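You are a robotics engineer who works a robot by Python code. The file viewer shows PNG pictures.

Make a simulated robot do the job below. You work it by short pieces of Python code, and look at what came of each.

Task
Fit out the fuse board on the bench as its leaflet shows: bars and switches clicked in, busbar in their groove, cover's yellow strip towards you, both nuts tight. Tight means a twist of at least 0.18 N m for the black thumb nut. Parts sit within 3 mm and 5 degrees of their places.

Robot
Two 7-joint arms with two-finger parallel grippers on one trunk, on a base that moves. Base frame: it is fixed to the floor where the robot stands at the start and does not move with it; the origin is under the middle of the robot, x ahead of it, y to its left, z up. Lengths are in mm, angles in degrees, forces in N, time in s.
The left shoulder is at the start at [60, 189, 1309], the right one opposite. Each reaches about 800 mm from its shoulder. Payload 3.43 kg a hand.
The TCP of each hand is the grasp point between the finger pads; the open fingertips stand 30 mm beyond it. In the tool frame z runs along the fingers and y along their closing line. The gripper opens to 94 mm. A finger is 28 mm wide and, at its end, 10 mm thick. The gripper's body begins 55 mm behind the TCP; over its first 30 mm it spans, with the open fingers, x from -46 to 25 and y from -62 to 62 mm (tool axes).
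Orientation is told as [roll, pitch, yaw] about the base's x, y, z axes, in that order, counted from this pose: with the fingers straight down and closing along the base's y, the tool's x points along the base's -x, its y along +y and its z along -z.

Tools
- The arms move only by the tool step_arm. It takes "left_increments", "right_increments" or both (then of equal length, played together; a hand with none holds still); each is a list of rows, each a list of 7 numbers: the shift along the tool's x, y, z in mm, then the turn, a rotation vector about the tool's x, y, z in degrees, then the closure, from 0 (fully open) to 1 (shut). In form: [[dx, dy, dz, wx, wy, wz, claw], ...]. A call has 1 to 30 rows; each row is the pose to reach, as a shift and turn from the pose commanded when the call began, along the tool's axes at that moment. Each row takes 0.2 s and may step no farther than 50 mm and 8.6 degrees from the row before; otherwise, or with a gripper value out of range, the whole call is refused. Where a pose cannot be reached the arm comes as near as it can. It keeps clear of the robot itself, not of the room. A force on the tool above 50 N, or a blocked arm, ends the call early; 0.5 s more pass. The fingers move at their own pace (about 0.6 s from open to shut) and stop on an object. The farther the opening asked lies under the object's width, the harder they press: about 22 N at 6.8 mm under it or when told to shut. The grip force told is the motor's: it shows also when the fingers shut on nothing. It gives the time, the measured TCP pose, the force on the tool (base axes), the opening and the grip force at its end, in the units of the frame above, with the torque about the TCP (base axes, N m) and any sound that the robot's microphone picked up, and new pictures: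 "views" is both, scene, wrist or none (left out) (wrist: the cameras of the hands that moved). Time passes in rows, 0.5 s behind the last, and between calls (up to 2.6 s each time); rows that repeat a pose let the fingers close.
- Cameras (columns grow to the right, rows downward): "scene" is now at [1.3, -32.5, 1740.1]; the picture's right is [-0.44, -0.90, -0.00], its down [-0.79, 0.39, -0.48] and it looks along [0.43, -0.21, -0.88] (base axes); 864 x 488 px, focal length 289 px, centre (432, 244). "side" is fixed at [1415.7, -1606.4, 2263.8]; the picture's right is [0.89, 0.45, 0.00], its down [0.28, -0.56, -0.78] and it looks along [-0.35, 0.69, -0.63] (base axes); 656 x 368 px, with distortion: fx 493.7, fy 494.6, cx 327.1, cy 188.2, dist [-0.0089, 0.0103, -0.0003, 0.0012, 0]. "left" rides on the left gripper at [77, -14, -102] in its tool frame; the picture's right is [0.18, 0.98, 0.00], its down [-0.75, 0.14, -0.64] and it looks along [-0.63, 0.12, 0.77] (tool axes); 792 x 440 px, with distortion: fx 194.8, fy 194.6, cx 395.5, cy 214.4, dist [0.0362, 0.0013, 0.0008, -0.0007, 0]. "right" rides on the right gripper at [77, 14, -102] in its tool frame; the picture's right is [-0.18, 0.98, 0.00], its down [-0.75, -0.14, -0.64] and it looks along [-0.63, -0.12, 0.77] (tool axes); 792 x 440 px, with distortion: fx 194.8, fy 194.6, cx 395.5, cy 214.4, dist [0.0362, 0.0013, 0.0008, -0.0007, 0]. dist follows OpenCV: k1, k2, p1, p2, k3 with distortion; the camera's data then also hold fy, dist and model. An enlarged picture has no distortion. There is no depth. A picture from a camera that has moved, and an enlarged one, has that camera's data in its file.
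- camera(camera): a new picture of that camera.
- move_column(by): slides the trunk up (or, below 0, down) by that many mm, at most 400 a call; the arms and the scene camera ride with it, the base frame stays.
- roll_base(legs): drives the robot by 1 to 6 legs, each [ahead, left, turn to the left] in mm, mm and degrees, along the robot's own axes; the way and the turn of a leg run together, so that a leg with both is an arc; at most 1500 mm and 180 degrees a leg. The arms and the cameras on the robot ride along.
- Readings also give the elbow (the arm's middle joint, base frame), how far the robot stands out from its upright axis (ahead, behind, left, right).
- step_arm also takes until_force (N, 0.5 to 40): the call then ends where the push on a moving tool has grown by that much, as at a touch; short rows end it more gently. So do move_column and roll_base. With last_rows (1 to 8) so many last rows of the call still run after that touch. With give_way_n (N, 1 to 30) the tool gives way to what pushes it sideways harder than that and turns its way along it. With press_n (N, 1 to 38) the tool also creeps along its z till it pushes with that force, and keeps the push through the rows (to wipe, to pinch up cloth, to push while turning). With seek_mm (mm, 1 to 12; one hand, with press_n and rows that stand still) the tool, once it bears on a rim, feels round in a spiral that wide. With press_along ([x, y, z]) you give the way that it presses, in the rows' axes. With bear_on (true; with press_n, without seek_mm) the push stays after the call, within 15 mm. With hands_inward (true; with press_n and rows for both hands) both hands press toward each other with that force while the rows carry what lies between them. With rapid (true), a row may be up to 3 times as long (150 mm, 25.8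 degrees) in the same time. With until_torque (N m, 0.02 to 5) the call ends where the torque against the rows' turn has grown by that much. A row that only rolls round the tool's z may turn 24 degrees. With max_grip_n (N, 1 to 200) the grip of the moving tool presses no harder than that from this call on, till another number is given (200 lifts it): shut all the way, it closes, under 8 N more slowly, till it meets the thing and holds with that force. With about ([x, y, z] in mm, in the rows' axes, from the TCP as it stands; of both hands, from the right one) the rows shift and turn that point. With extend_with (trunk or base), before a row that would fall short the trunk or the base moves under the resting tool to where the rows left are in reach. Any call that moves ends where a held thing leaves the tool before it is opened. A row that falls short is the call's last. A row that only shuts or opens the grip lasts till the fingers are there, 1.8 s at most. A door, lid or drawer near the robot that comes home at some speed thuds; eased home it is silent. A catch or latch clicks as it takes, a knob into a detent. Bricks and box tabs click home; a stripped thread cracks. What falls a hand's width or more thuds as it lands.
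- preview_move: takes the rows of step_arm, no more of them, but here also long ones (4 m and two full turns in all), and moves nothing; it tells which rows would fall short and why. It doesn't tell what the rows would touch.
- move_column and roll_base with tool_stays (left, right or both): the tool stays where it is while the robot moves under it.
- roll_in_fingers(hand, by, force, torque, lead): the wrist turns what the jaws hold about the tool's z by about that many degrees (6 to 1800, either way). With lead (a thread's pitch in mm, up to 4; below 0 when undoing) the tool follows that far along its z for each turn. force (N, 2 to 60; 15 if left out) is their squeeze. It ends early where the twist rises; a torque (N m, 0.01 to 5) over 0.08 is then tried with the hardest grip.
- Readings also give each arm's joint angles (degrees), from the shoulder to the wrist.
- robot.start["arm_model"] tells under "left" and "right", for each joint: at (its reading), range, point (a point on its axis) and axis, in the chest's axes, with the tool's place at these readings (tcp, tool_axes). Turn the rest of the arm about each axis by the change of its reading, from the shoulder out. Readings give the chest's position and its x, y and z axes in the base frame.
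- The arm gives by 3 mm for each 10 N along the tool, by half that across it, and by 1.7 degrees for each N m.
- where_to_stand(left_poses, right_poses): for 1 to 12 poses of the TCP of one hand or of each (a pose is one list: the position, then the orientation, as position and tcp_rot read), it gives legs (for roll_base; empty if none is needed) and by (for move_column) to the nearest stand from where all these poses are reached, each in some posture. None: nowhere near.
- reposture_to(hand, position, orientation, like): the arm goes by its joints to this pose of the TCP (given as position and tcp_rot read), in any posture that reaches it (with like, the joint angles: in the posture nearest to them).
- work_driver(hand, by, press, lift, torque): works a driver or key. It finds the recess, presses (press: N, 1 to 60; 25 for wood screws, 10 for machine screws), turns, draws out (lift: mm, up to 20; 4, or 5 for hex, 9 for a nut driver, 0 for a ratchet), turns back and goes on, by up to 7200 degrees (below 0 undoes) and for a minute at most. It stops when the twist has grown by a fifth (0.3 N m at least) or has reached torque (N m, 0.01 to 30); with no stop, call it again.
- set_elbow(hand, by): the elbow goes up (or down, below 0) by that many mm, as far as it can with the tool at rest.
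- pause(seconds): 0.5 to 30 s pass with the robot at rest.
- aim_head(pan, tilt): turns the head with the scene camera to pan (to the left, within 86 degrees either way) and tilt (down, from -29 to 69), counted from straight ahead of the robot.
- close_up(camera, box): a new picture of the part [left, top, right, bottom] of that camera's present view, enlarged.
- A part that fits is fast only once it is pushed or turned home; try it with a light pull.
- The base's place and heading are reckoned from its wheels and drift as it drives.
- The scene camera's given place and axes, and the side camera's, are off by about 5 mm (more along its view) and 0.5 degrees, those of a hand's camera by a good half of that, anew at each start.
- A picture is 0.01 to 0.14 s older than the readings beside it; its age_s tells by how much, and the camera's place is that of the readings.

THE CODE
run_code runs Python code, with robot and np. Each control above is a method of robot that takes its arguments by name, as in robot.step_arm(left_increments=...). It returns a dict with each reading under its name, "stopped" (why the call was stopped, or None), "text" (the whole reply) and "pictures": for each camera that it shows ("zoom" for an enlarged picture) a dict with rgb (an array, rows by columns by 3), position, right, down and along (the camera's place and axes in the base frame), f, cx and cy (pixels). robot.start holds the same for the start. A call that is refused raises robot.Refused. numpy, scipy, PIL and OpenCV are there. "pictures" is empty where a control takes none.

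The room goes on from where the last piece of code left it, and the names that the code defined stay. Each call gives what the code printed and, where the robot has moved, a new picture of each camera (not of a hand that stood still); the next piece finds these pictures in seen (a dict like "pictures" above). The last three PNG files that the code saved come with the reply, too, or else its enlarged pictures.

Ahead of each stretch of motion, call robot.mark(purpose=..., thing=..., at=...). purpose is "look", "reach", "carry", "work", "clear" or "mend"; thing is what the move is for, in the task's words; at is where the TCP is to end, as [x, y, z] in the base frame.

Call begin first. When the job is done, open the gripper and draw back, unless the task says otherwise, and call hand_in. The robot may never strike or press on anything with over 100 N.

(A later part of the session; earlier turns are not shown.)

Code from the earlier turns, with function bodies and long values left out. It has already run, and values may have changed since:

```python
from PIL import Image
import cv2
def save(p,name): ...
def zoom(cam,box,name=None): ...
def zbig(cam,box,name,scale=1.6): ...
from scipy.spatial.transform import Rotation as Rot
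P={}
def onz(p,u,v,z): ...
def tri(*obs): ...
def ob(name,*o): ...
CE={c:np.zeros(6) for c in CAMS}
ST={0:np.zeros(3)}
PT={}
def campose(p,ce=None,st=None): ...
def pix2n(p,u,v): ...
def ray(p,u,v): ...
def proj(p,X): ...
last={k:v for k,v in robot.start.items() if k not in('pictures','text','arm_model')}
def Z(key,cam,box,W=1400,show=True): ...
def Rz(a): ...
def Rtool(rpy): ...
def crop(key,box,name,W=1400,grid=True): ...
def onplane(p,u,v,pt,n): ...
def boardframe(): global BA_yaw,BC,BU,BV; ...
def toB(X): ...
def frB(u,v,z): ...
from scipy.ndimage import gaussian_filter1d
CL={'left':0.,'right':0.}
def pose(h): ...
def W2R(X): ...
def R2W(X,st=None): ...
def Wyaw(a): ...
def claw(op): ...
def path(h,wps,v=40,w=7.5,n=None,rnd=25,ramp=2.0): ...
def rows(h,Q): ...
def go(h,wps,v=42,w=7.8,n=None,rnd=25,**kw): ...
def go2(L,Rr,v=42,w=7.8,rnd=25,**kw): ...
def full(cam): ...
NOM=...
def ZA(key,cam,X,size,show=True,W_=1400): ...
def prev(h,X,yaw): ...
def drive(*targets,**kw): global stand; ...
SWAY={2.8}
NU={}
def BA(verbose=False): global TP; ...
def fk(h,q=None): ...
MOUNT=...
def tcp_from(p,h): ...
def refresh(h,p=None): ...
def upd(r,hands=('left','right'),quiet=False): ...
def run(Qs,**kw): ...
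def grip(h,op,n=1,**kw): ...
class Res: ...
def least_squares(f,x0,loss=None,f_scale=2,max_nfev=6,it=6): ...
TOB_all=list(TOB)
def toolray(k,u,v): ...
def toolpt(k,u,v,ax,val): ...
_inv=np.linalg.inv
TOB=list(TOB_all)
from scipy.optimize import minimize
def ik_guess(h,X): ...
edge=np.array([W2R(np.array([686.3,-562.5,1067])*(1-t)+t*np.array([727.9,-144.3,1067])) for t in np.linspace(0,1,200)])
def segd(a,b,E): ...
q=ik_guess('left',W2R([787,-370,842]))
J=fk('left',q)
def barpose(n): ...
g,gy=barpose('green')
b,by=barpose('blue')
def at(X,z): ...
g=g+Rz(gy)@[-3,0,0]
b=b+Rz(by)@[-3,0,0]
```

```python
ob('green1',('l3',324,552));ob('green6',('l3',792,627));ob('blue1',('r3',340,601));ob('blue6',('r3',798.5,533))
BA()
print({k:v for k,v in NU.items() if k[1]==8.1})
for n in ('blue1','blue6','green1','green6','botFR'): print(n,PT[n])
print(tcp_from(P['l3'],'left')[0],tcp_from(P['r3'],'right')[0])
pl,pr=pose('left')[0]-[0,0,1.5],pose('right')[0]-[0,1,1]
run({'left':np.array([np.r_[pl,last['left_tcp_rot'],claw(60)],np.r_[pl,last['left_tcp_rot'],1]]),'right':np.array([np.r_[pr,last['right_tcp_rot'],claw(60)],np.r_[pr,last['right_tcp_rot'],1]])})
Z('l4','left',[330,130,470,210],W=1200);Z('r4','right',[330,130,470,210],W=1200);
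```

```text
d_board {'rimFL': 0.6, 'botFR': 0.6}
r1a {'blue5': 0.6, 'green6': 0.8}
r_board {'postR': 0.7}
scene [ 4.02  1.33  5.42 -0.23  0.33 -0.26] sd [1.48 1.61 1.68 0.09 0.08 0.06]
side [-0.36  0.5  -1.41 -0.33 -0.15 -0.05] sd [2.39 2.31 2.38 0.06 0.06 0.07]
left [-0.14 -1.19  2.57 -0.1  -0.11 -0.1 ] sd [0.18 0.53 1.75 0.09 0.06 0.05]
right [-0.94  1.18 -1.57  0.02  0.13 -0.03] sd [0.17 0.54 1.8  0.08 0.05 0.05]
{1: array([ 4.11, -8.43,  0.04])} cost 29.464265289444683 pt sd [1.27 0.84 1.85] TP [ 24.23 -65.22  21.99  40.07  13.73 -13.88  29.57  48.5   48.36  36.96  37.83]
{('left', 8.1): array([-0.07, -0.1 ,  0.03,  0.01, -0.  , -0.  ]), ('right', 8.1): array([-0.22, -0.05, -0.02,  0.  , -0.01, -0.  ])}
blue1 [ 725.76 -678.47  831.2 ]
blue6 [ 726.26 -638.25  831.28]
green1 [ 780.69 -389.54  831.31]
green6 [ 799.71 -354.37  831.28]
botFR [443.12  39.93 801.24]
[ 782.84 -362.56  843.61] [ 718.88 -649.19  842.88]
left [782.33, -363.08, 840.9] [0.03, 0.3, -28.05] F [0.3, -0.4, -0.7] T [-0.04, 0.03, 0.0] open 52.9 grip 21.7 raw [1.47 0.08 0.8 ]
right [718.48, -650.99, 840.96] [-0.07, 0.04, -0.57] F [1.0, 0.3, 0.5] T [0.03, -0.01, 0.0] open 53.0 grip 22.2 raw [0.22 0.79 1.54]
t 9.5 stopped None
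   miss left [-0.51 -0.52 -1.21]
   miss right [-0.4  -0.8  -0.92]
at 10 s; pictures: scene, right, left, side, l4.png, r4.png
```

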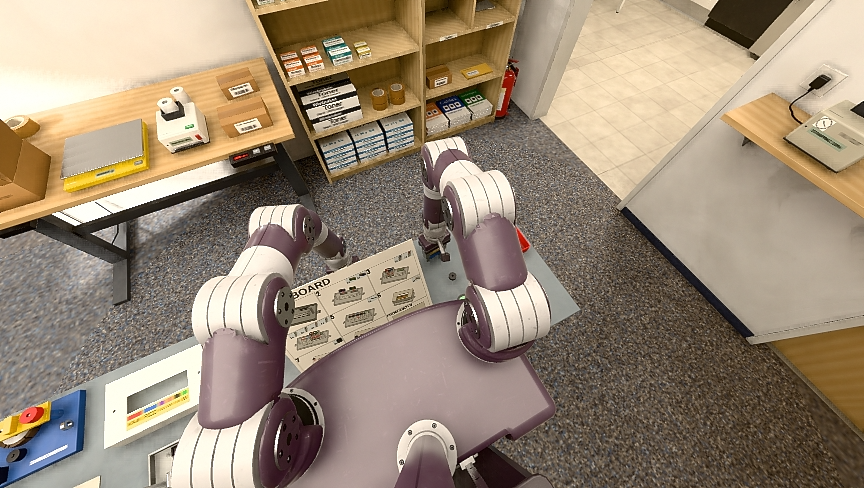

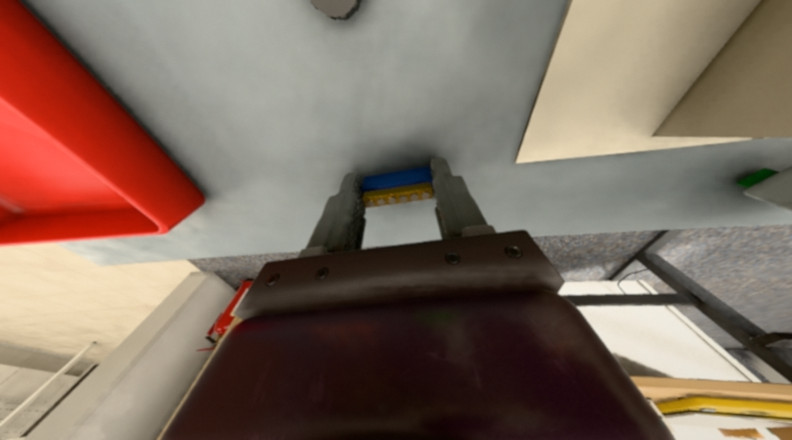

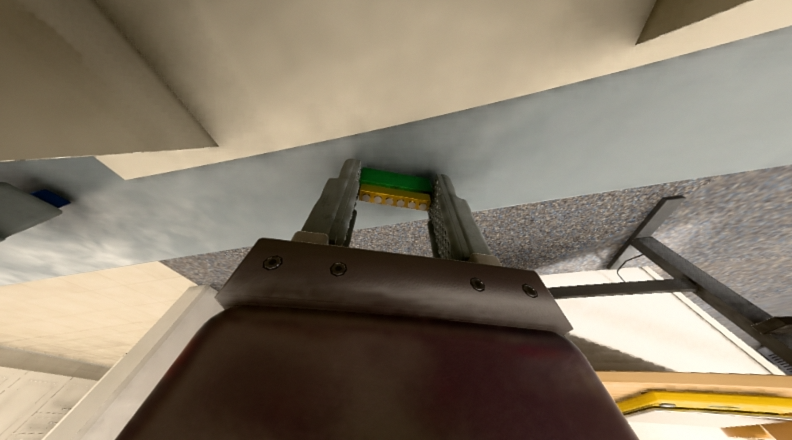

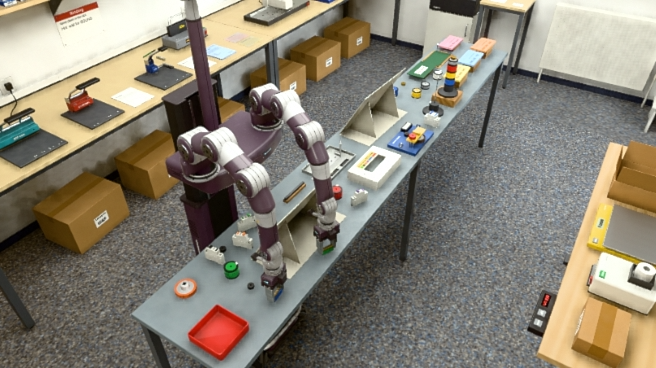

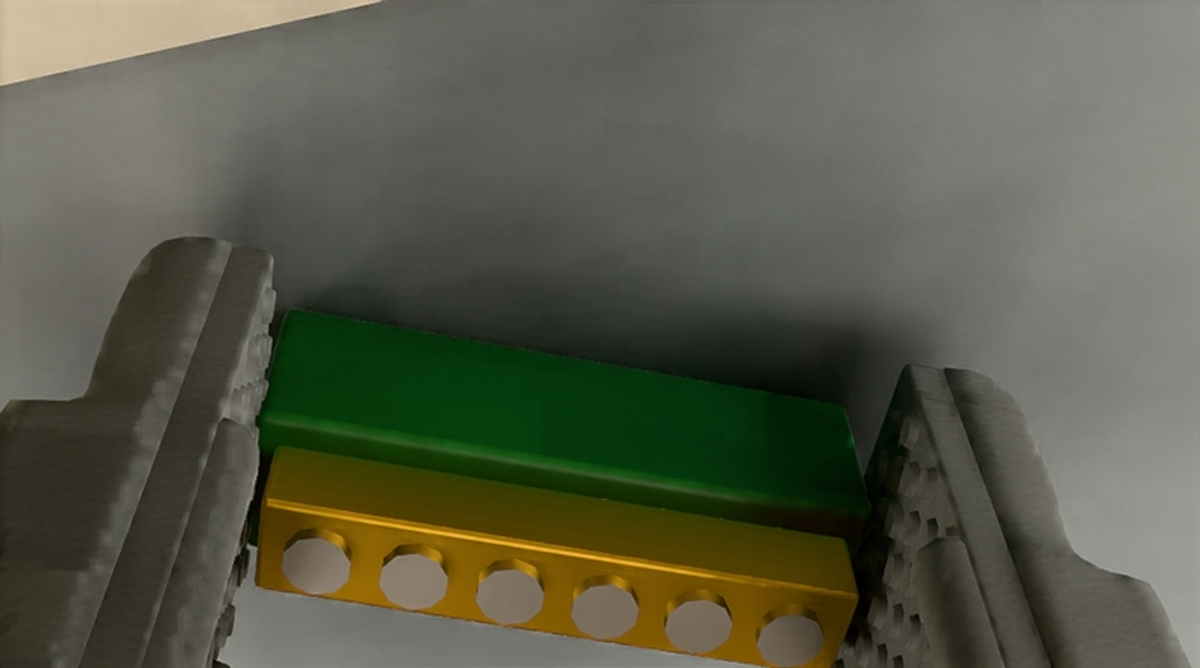

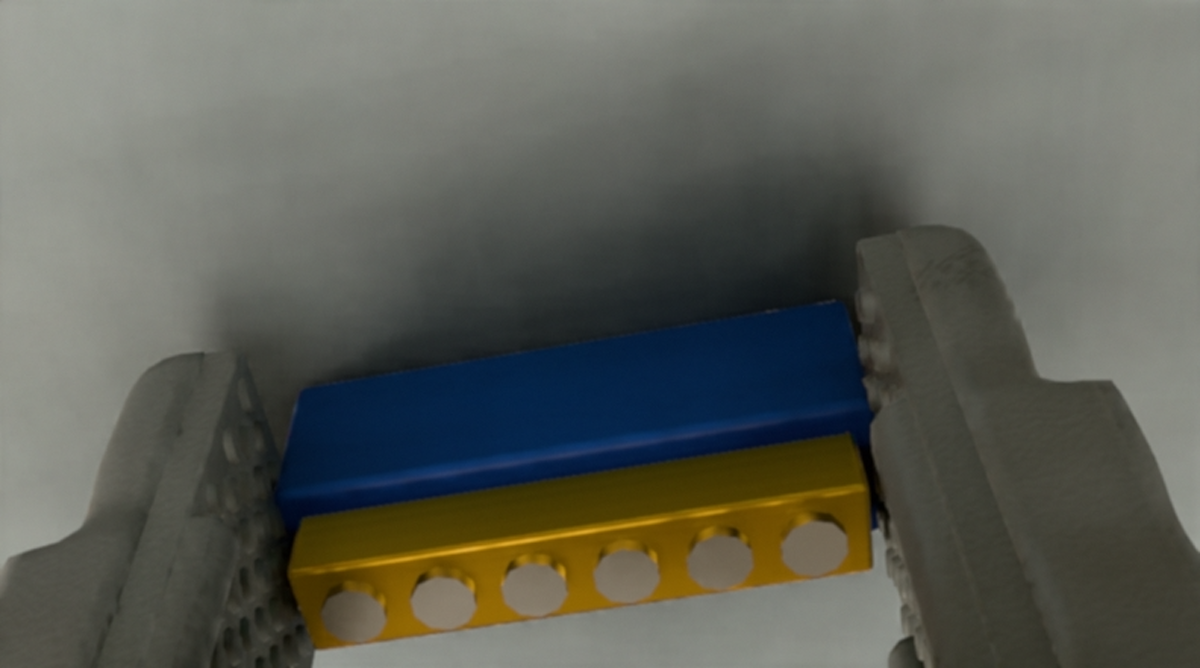

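```python
def tool_of(k,Xw):
    """world point -> tool frame at picture k"""
    p=P[k];t,R=tcp_from(p,p['cam']);s=ST[p['stand']];return (Rz(-s[2])@(np.asarray(Xw)-[s[0],s[1],0])-t)@R
ZT=801.3
HELD={}
for h,k,a,b,c,d in (('left','l4',(315.5,566),(790,641.5),(289,308),(843,404)),('right','r4',(354,617),(815,548.5),(302,390),(842,299))):
    A,B=tool_of(k,onz(k,*a,831.28)),tool_of(k,onz(k,*b,831.28));print(h,A,B,tool_of(k,onz(k,*c,ZT+.5)),tool_of(k,onz(k,*d,ZT+.5)))
    HELD[h]=(A+B)/2+[0,0,30]
print(HELD)
CMD={}
def sync(*hs):
    for h in hs: CMD[h]=np.r_[last[h+'_position'],last[h+'_tcp_rot']].astype(float)
sync('left','right')
def pose(h): return CMD[h][:3].copy(),Rtool(CMD[h][3:6])
def meas(h): return np.array(last[h+'_position'],float),Rtool(last[h+'_tcp_rot'])
import inspect
def path(h,wps,v=40,w=7.5,n=None,rnd=25,ramp=2.0):
    K=[np.r_[CMD[h],CL[h]]]
    for X,a,op in wps:
        rpy=K[-1][3:6] if a is None else (np.array([0,0,a],float) if np.isscalar(a) else np.array(a,float))
        K.append(np.r_[X,rpy,K[-1][6] if op is None else claw(op)])
    K=np.array(K)
    def cost(K): 
        d=np.diff(K,axis=0);return np.r_[0,np.cumsum(np.maximum(np.maximum(np.linalg.norm(d[:,:3],axis=1)/v,np.linalg.norm(d[:,3:6],axis=1)/w),1e-6))]
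    s=cost(K);t=np.linspace(0,s[-1],600)
    D=np.stack([np.interp(t,s,K[:,i]) for i in range(7)],1)
    if len(K)>2 and rnd>0:
        sg=min(rnd/v/s[-1]*600,140)
        E=np.vstack([2*D[0]-D[:0:-1],D,2*D[-1]-D[-2::-1]]);D=gaussian_filter1d(E,sg,axis=0)[599:1199]
    s=cost(D)
    if n is None: n=max(2,int(np.ceil(s[-1]+ramp)))
    k=np.arange(n)+.5;vel=np.minimum(1,np.minimum(k,n-k)/ramp);tt=np.cumsum(vel)/vel.sum()*s[-1]
    return np.stack([np.interp(tt,s,D[:,i]) for i in range(7)],1)
def run(Qs,**kw):
    n=len(next(iter(Qs.values())));parts=int(np.ceil(n/30));idx=np.array_split(np.arange(n),parts)
    for ii in idx:
        r=robot.step_arm(**{h+'_increments':rows(h,Q[ii]) for h,Q in Qs.items()},views='wrist',**kw)
        for h,Q in Qs.items(): CL[h]=float(np.clip(Q[ii[-1],6],0,1));CMD[h]=Q[ii[-1],:6].copy()
        upd(r,tuple(Qs))
        if r['stopped'] or 'press_n' in kw: sync(*Qs)
        if r['stopped']: break
    for h,Q in Qs.items(): print('   miss',h,np.array(last[h+'_position'])-Q[-1,:3])
    return r
_drive=drive
def drive(*t,**kw):
    r=_drive(*t,**kw);sync('left','right');SWAY.add(last['time_s']);return r
robot.mark(purpose='carry',thing='green bar and blue bar',at=[float(a) for a in W2R(frB(57,-47,846))])
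pl,pr=pose('left')[0],pose('right')[0]
r=go2([(pl+[0,0,30],None,None),(W2R([832,-382,925]),None,None),(W2R([836,-380,1050]),None,None),(W2R([815,-365,1150]),Wyaw(-12),None)],
    [(pr+[0,0,60],None,None),(W2R([700,-668,980]),None,None),(W2R([645,-662,1105]),Wyaw(-5.6),None)],rnd=12)
if not r['stopped']: drive((186,46,-5.6))
```

```text
left [ -2.88 -20.27   9.59] [-3.26 19.72  9.62] [  4.15 -26.81  39.11] [ 3.93 26.13 39.14]
right [ -3.12 -19.66   9.71] [-3.19 20.29  9.66] [  3.92 -25.98  39.2 ] [ 3.99 26.97 39.13]
{'left': array([-3.07, -0.27, 39.6 ]), 'right': array([-3.16,  0.31, 39.68])}
  > heard: thud
  > stopped in row 5 (left hand): the held thing left the tool; the commanded pose is now the measured one
left [831.36, -374.37, 960.73] [-0.01, 0.05, -28.14] F [0.3, -0.1, 0.1] T [-0.04, 0.0, 0.01] open 0.0 grip 18.2 raw [-0.06 -0.23  1.37]
right [702.36, -656.83, 955.28] [0.14, 0.06, -0.5] F [-0.1, -0.1, -0.5] T [0.01, 0.02, 0.01] open 53.0 grip 22.0 raw [ 1.54 -0.47 -0.88]
t 11.1 stopped stopped in row 5 (left hand): the held thing left the tool; the commanded pose is now the measured one
   miss left [  20.72  -17.24 -189.27]
   miss right [  61.92   -2.82 -149.72]
at 12 s; pictures: scene, right, left, side
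```

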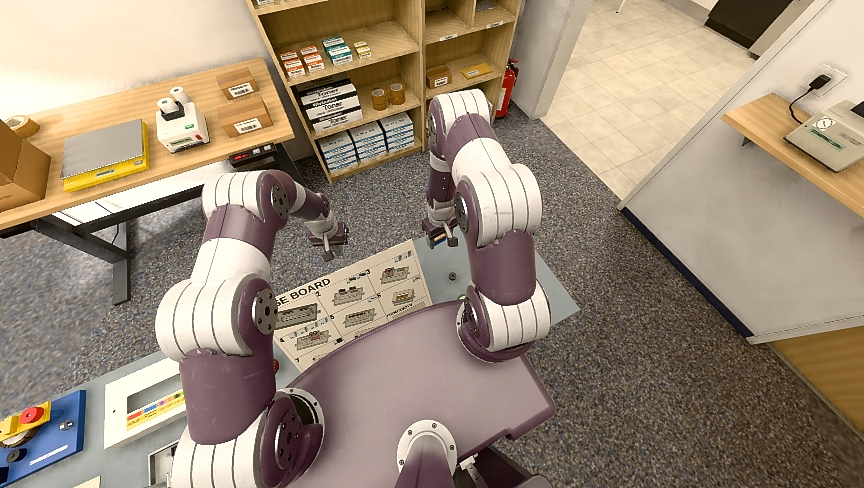

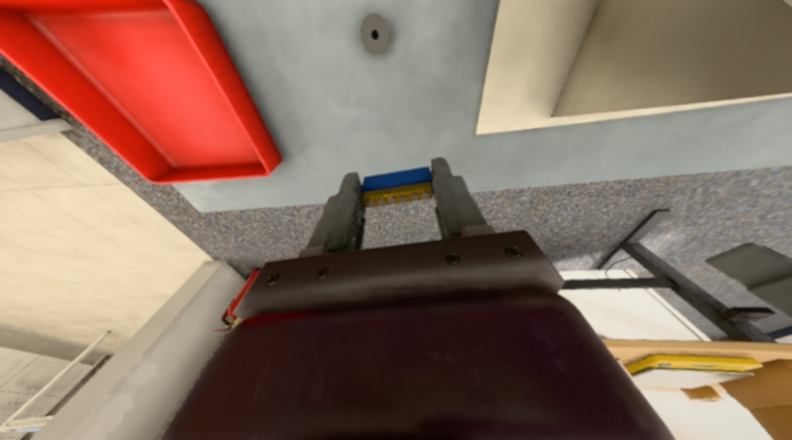

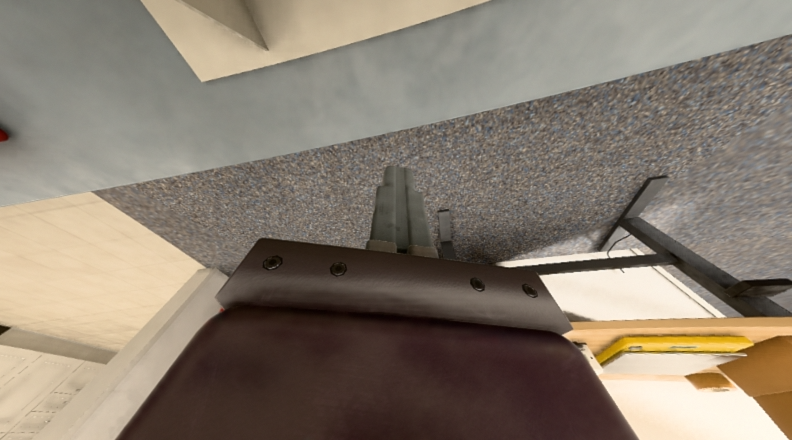

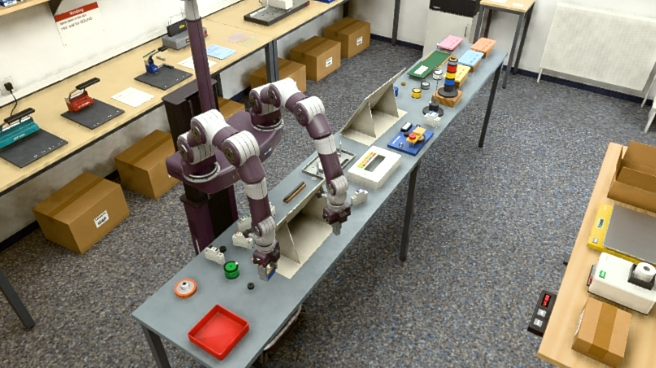

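```python
Z('a','side',[250,210,530,368]);Z('b','left',[200,40,700,240]);Z('c','right',[330,130,470,210],W=1200);
```

```text
at 12 s; pictures: a.png, b.png, c.png
```

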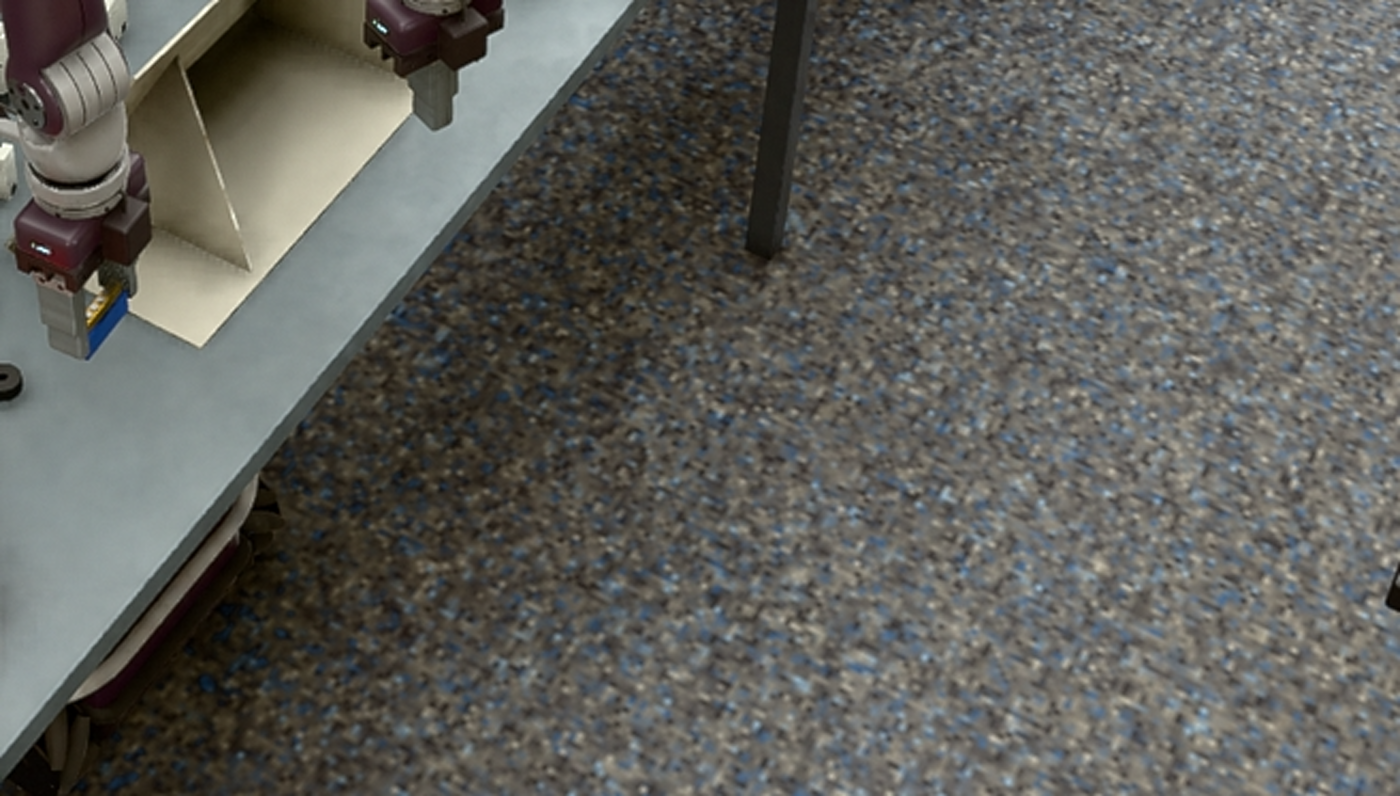

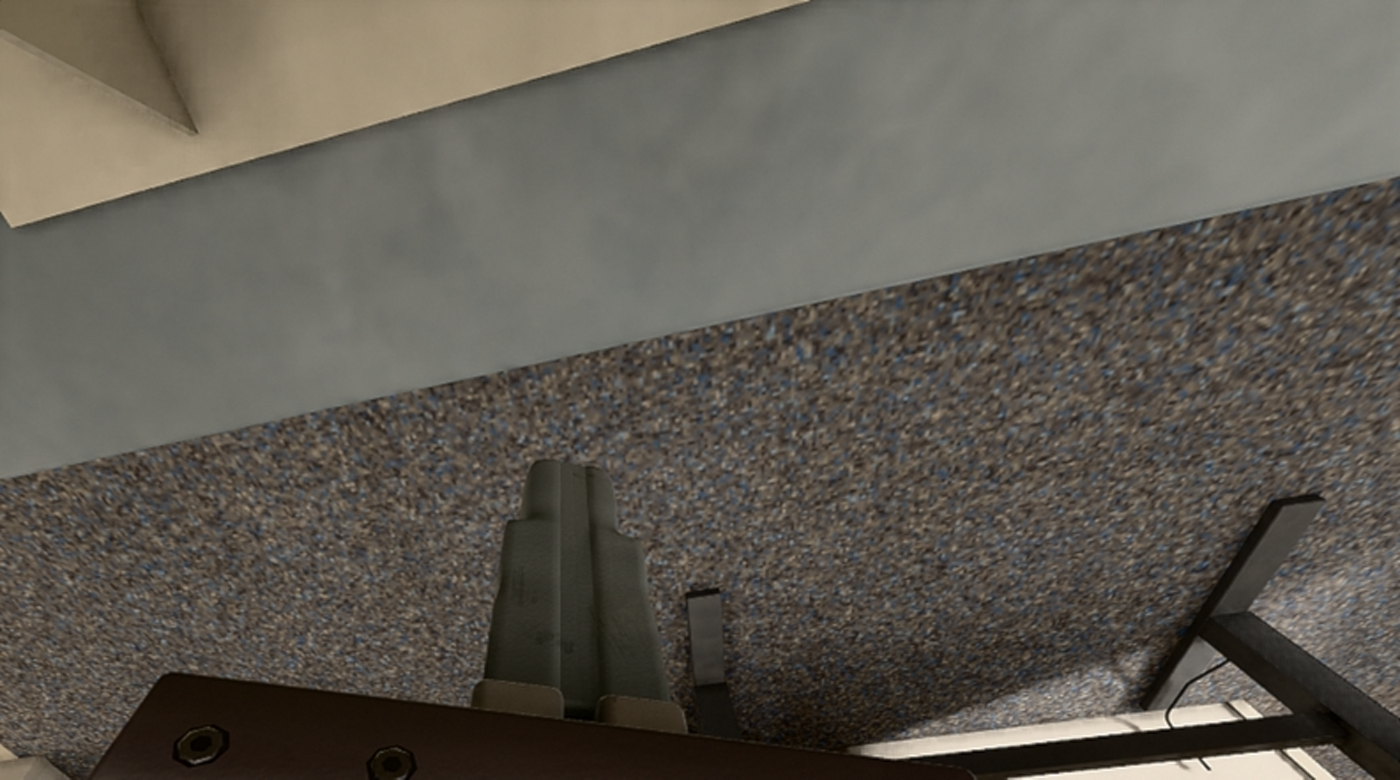

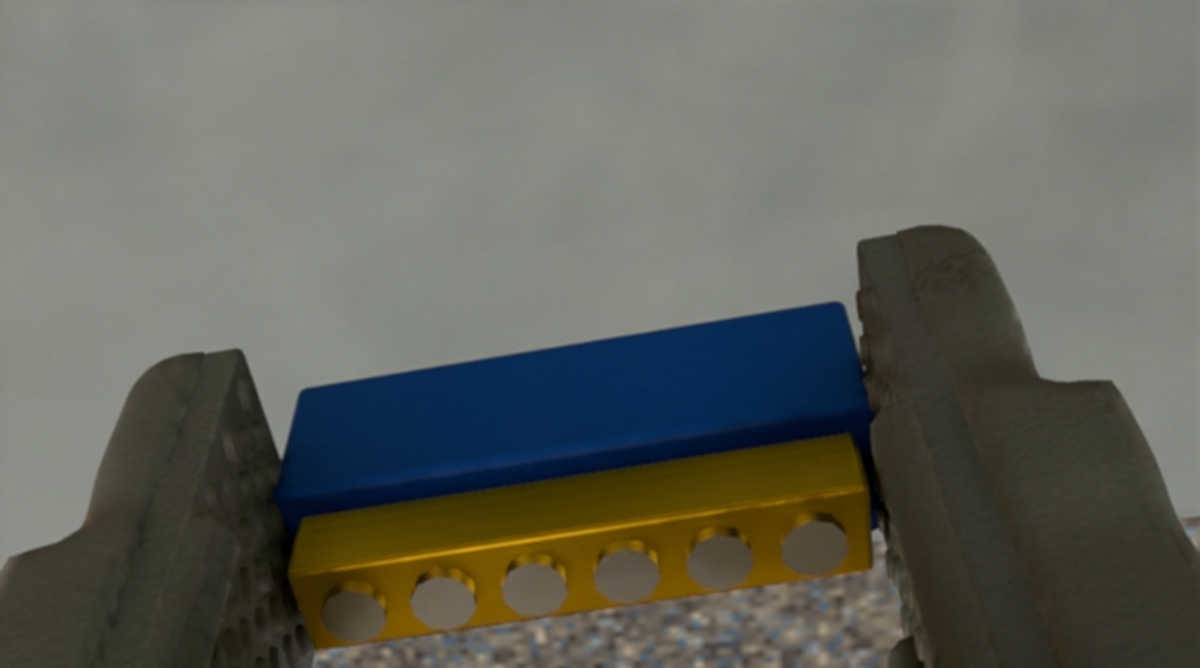

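```python
def scan(cam,box,nx,ny):
    x0,y0,x1,y1=box;out=[]
    for i in range(nx):
        for j in range(ny):
            b=[x0+(x1-x0)*i/nx,y0+(y1-y0)*j/ny,x0+(x1-x0)*(i+1)/nx,y0+(y1-y0)*(j+1)/ny]
            p=Z('_sc',cam,b,W=NOM[cam][0],show=False)
            hsv=cv2.cvtColor(cv2.GaussianBlur(p['big'],(3,3),0),cv2.COLOR_RGB2HSV)
            m=((hsv[...,0]>45)&(hsv[...,0]<78)&(hsv[...,1]>130)&(hsv[...,2]>25)).astype(np.uint8)
            n,l,s,c=cv2.connectedComponentsWithStats(m)
            for k in range(1,n):
                if s[k,4]>12: print(cam,np.round(b),s[k,4],c[k],'floor',onz(p,*c[k],8),'bench',onz(p,*c[k],810))
scan('side',[280,200,656,368],3,2);scan('left',[0,0,792,300],5,3);scan('right',[200,0,792,280],4,3);scan('scene',[120,140,620,350],3,2)
print([onz('0side',u,367,0) for u in (300,350,400,450,500,550)])
Z('a','side',[380,290,520,368],W=1000);
```

```text
side [531. 200. 656. 284.] 477 [403.8  331.16] floor [1994.96  865.23    8.  ] bench [1789.17  -13.82  810.  ]
scene [287. 245. 453. 350.] 131 [351.48 160.01] floor [1176.49 -349.48    8.  ] bench [ 789.97 -374.08  810.  ]
scene [287. 245. 453. 350.] 42 [359.69 200.79] floor [1117.16 -333.86    8.  ] bench [ 758.2  -365.72  810.  ]
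scene [287. 245. 453. 350.] 51 [343.57 204.55] floor [1123.87 -313.3     8.  ] bench [ 761.79 -354.71  810.  ]
scene [287. 245. 453. 350.] 26 [184.   407.81] floor [986.57 -32.29   8.  ] bench [ 688.26 -204.22  810.  ]
[array([ 682.77, -465.3 ,    0.  ]), array([ 907.07, -351.8 ,    0.  ]), array([1131.28, -238.49,    0.  ]), array([1355.42, -125.35,    0.  ]), array([1579.5,  -12.3,    0. ]), array([1803.44,  100.68,    0.  ])]
at 12 s; pictures: a.png
```

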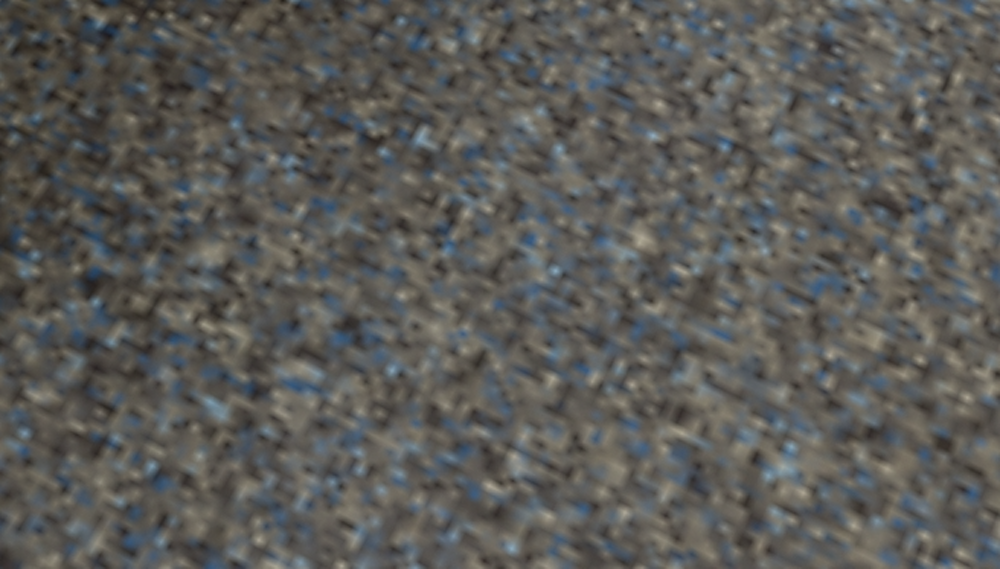

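```python
robot.mark(purpose='mend',thing='green bar that fell',at=[float(a) for a in W2R([880,-360,1140])])
print(prev('left',W2R([880,-360,1140]),-75))
refresh('left');refresh('right');sync('left','right')
r=go2([(W2R([860,-372,1060]),Wyaw(-52),40),(W2R([880,-360,1140]),Wyaw(-75),80)],[(W2R([645,-662,1105]),Wyaw(-5.6),None)],v=32,rnd=12)
scan('left',[0,0,792,300],5,3)
Z('a','left',[250,0,650,200]);
```

```text
every row is in reach
left [874.07, -351.64, 1139.92] [-0.01, -0.01, -74.88] F [-0.1, -0.1, -1.2] T [-0.01, -0.02, 0.0] open 79.6 grip 0.0 raw [ 1.43 -0.96 -0.12]
right [639.11, -652.46, 1105.62] [0.01, 0.21, -5.5] F [-0.6, 0.2, 0.5] T [-0.02, 0.0, 0.01] open 53.0 grip 22.1 raw [0.39 0.46 0.08]
t 14.7 stopped None
   miss left [-1.58  0.53 -0.08]
   miss right [-1.33  1.55  0.62]
left [  0. 100. 158. 200.] 24 [715.33 169.79] floor [ -204.18 -1290.01     8.  ] bench [ 479.07 -638.32  810.  ]
left [  0. 100. 158. 200.] 1686 [709.94 221.25] floor [ -226.64 -1381.5      8.  ] bench [ 471.24 -670.21  810.  ]
left [158. 100. 317. 200.] 30 [100.73 184.73] floor [ -204.78 -1292.17     8.  ] bench [ 478.86 -639.07  810.  ]
left [158. 100. 317. 200.] 2888 [224.48 241.28] floor [  -57.23 -1313.81     8.  ] bench [ 530.3  -646.61  810.  ]
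left [158. 100. 317. 200.] 1565 [ 95.68 233.  ] floor [ -226.72 -1381.56     8.  ] bench [ 471.22 -670.23  810.  ]
at 15 s; pictures: scene, right, left, side, a.png
```

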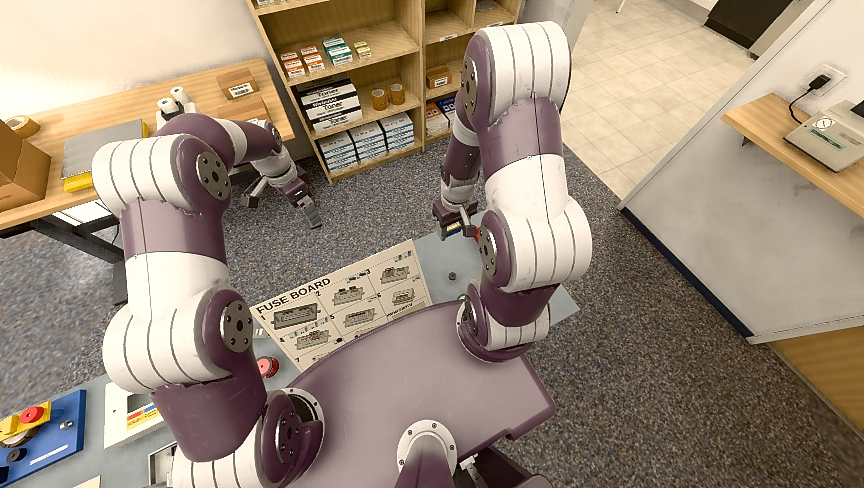

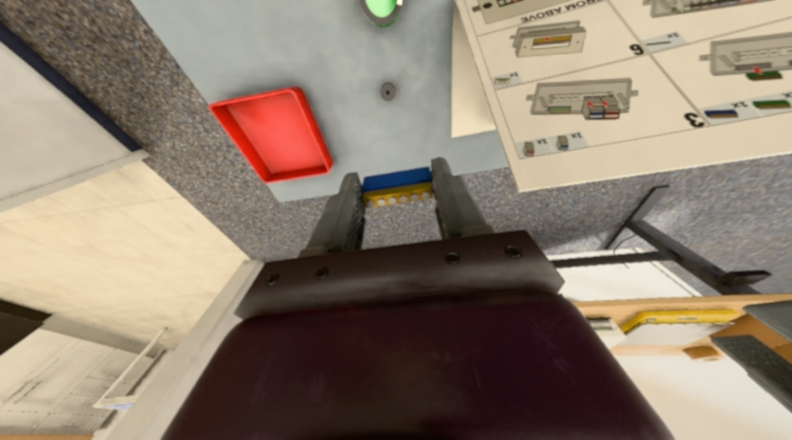

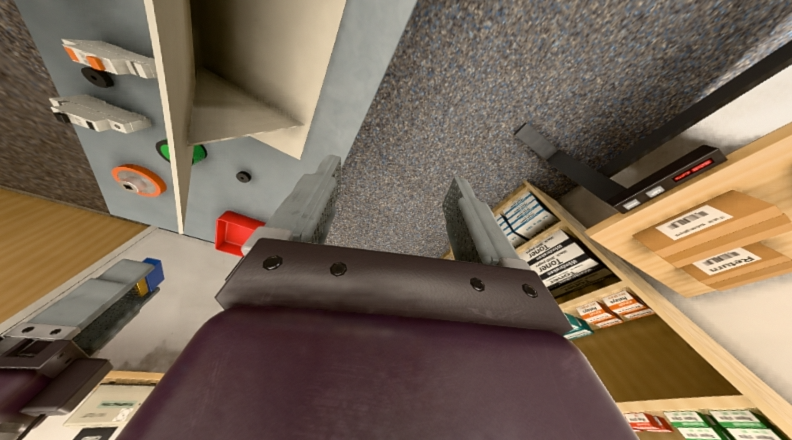

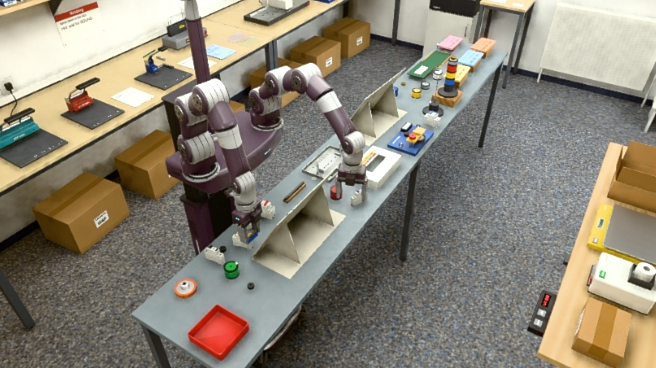

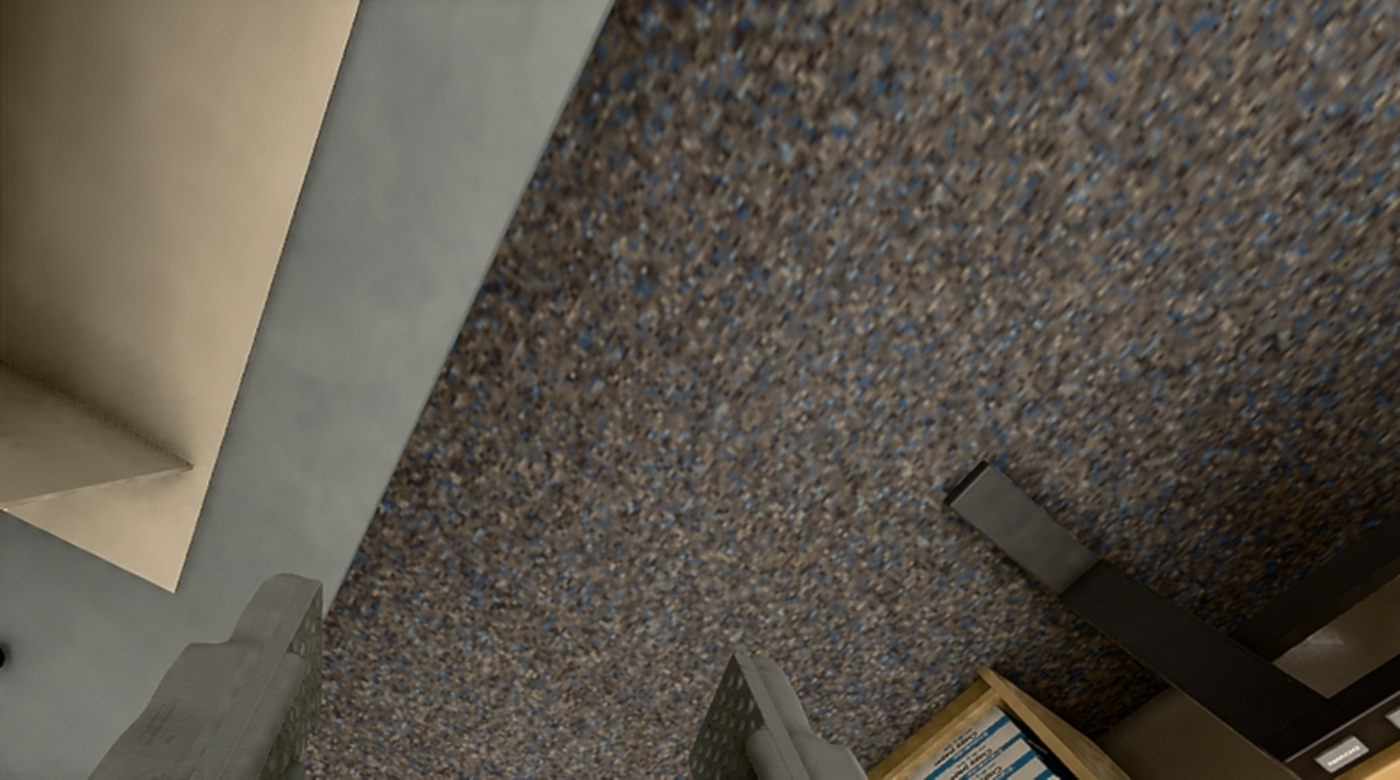

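```python
def bright(key,g=.55):
    im=(255*(P[key]['big']/255.)**g).astype(np.uint8);Image.fromarray(im).save(key+'.png')
print([onz('a',*q,0) for q in ((615,0),(1399,0),(480,300),(325,620))])
Z('a','left',[140,0,380,170]);bright('a');Z('b','side',[250,185,355,285]);bright('b');Z('c','left',[500,0,792,210]);bright('c')
```

```text
[array([866.48, -85.92,   0.  ]), array([1695.98,  313.02,    0.  ]), array([ 840.42, -422.59,    0.  ]), array([  776.84, -1010.28,     0.  ])]
at 15 s; pictures: a.png, b.png, c.png
```

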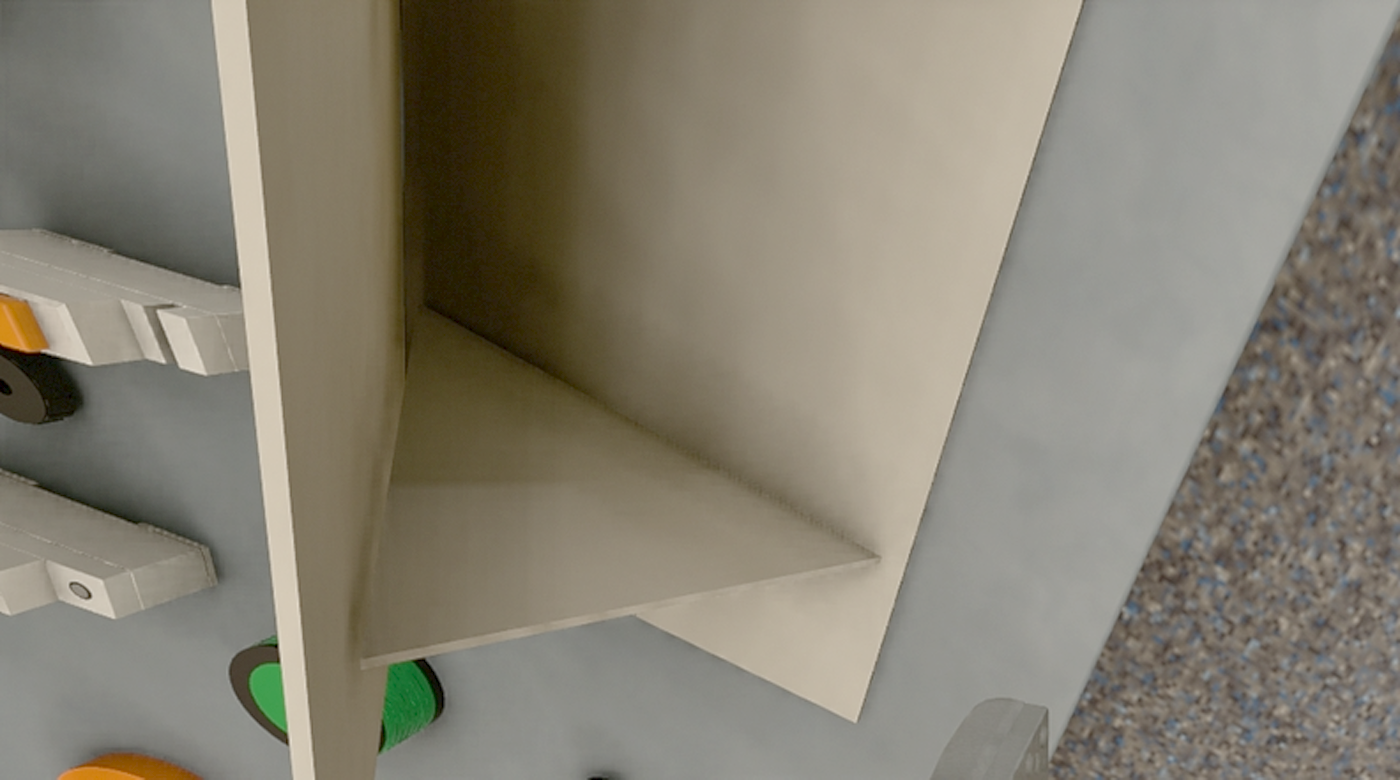

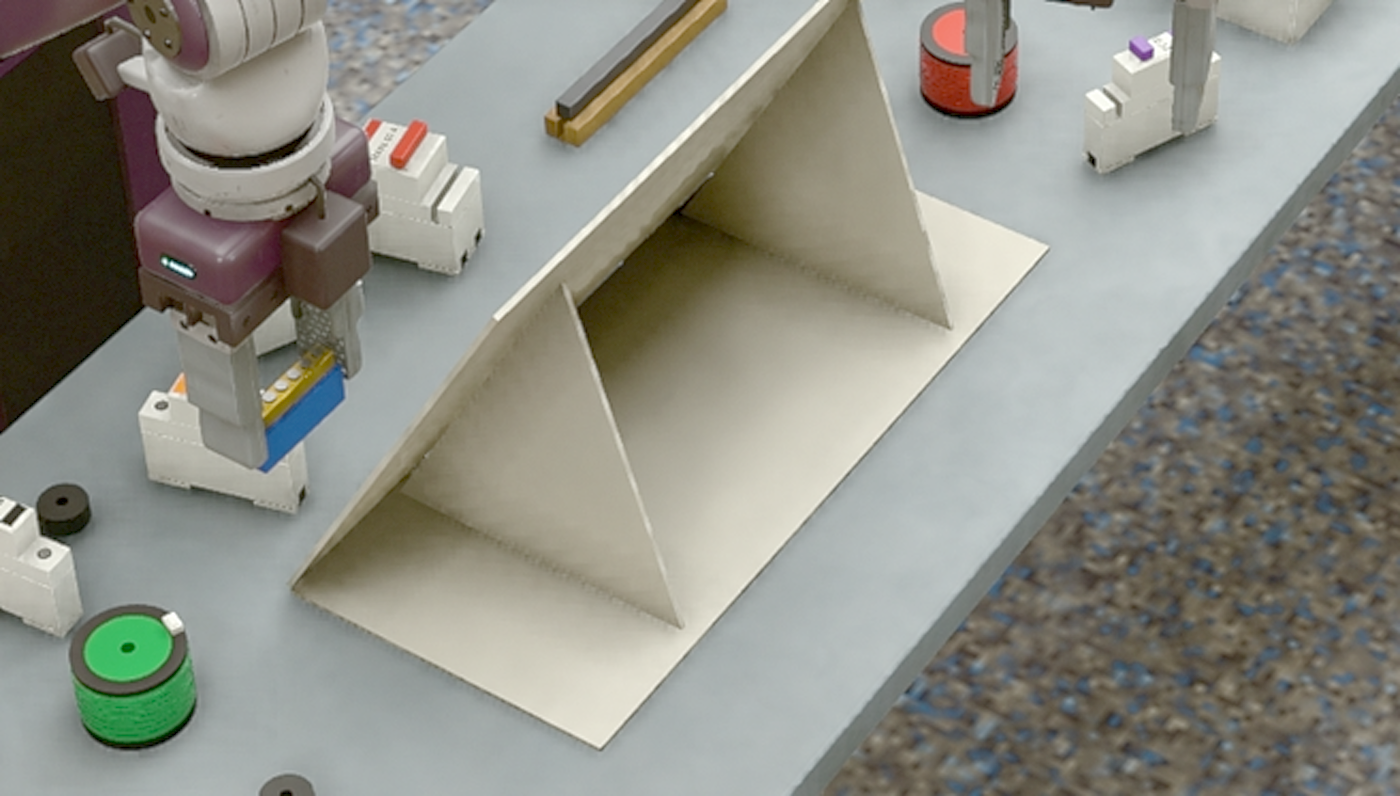

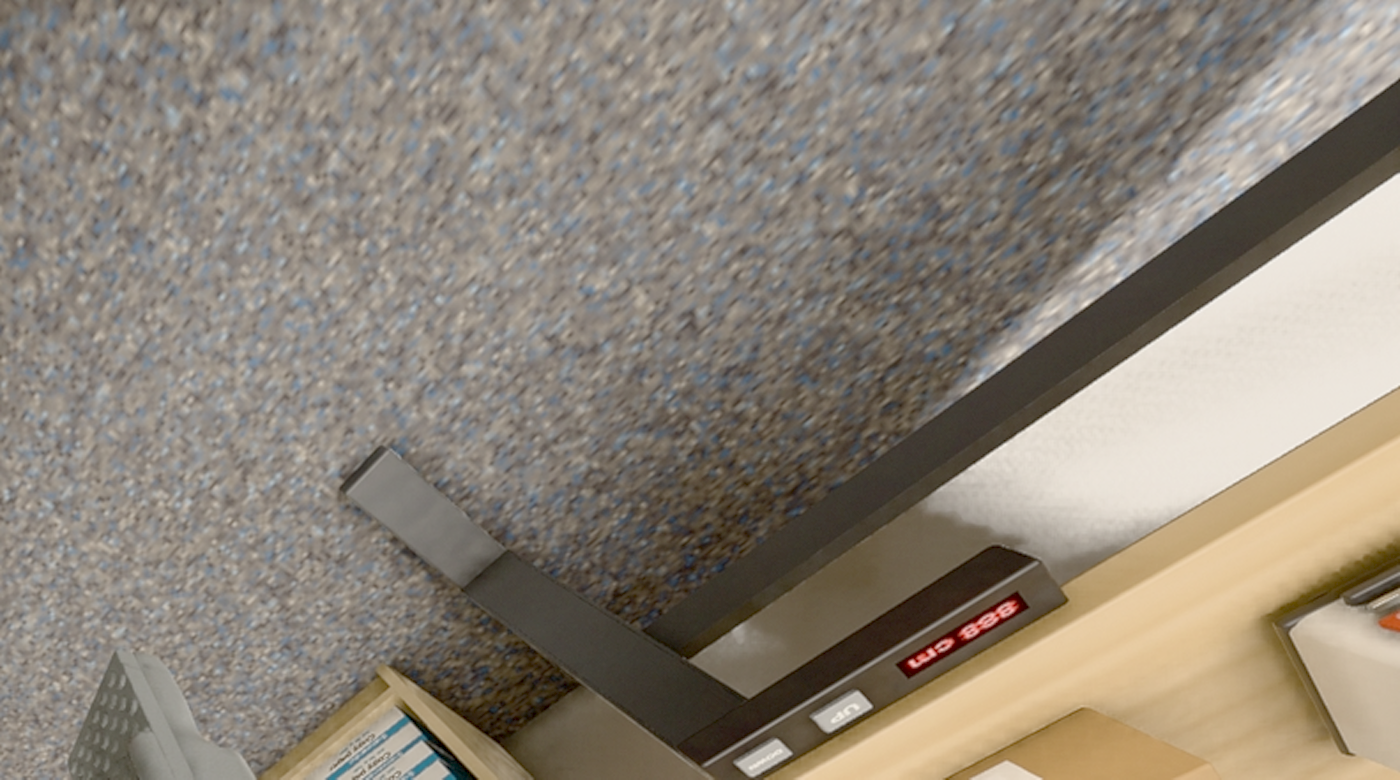

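```python
robot.mark(purpose='carry',thing='blue bar',at=[float(a) for a in W2R(frB(57,47,846))])
drive((190,50,-5.6))
print(prev('left',W2R([200,540,1050]),-50),prev('right',W2R(frB(57,47,842)),-5.6))
```

```text
left [727.0, 54.17, 1137.58] [-0.09, 0.15, -74.94] F [-0.4, 1.1, 0.8] T [0.01, 0.03, 0.03] open 79.6 grip 0.1 raw [ 1.3  -0.47  0.32]
right [490.86, -245.63, 1104.65] [0.2, 0.3, -5.29] F [0.1, -0.3, -1.2] T [0.01, 0.02, 0.02] open 53.0 grip 22.1 raw [0.64 1.33 1.15]
t 17.6 stopped None
every row is in reach every row is in reach
at 18 s; pictures: scene, right, left, side, 149_zoom.png, 150_zoom.png
```

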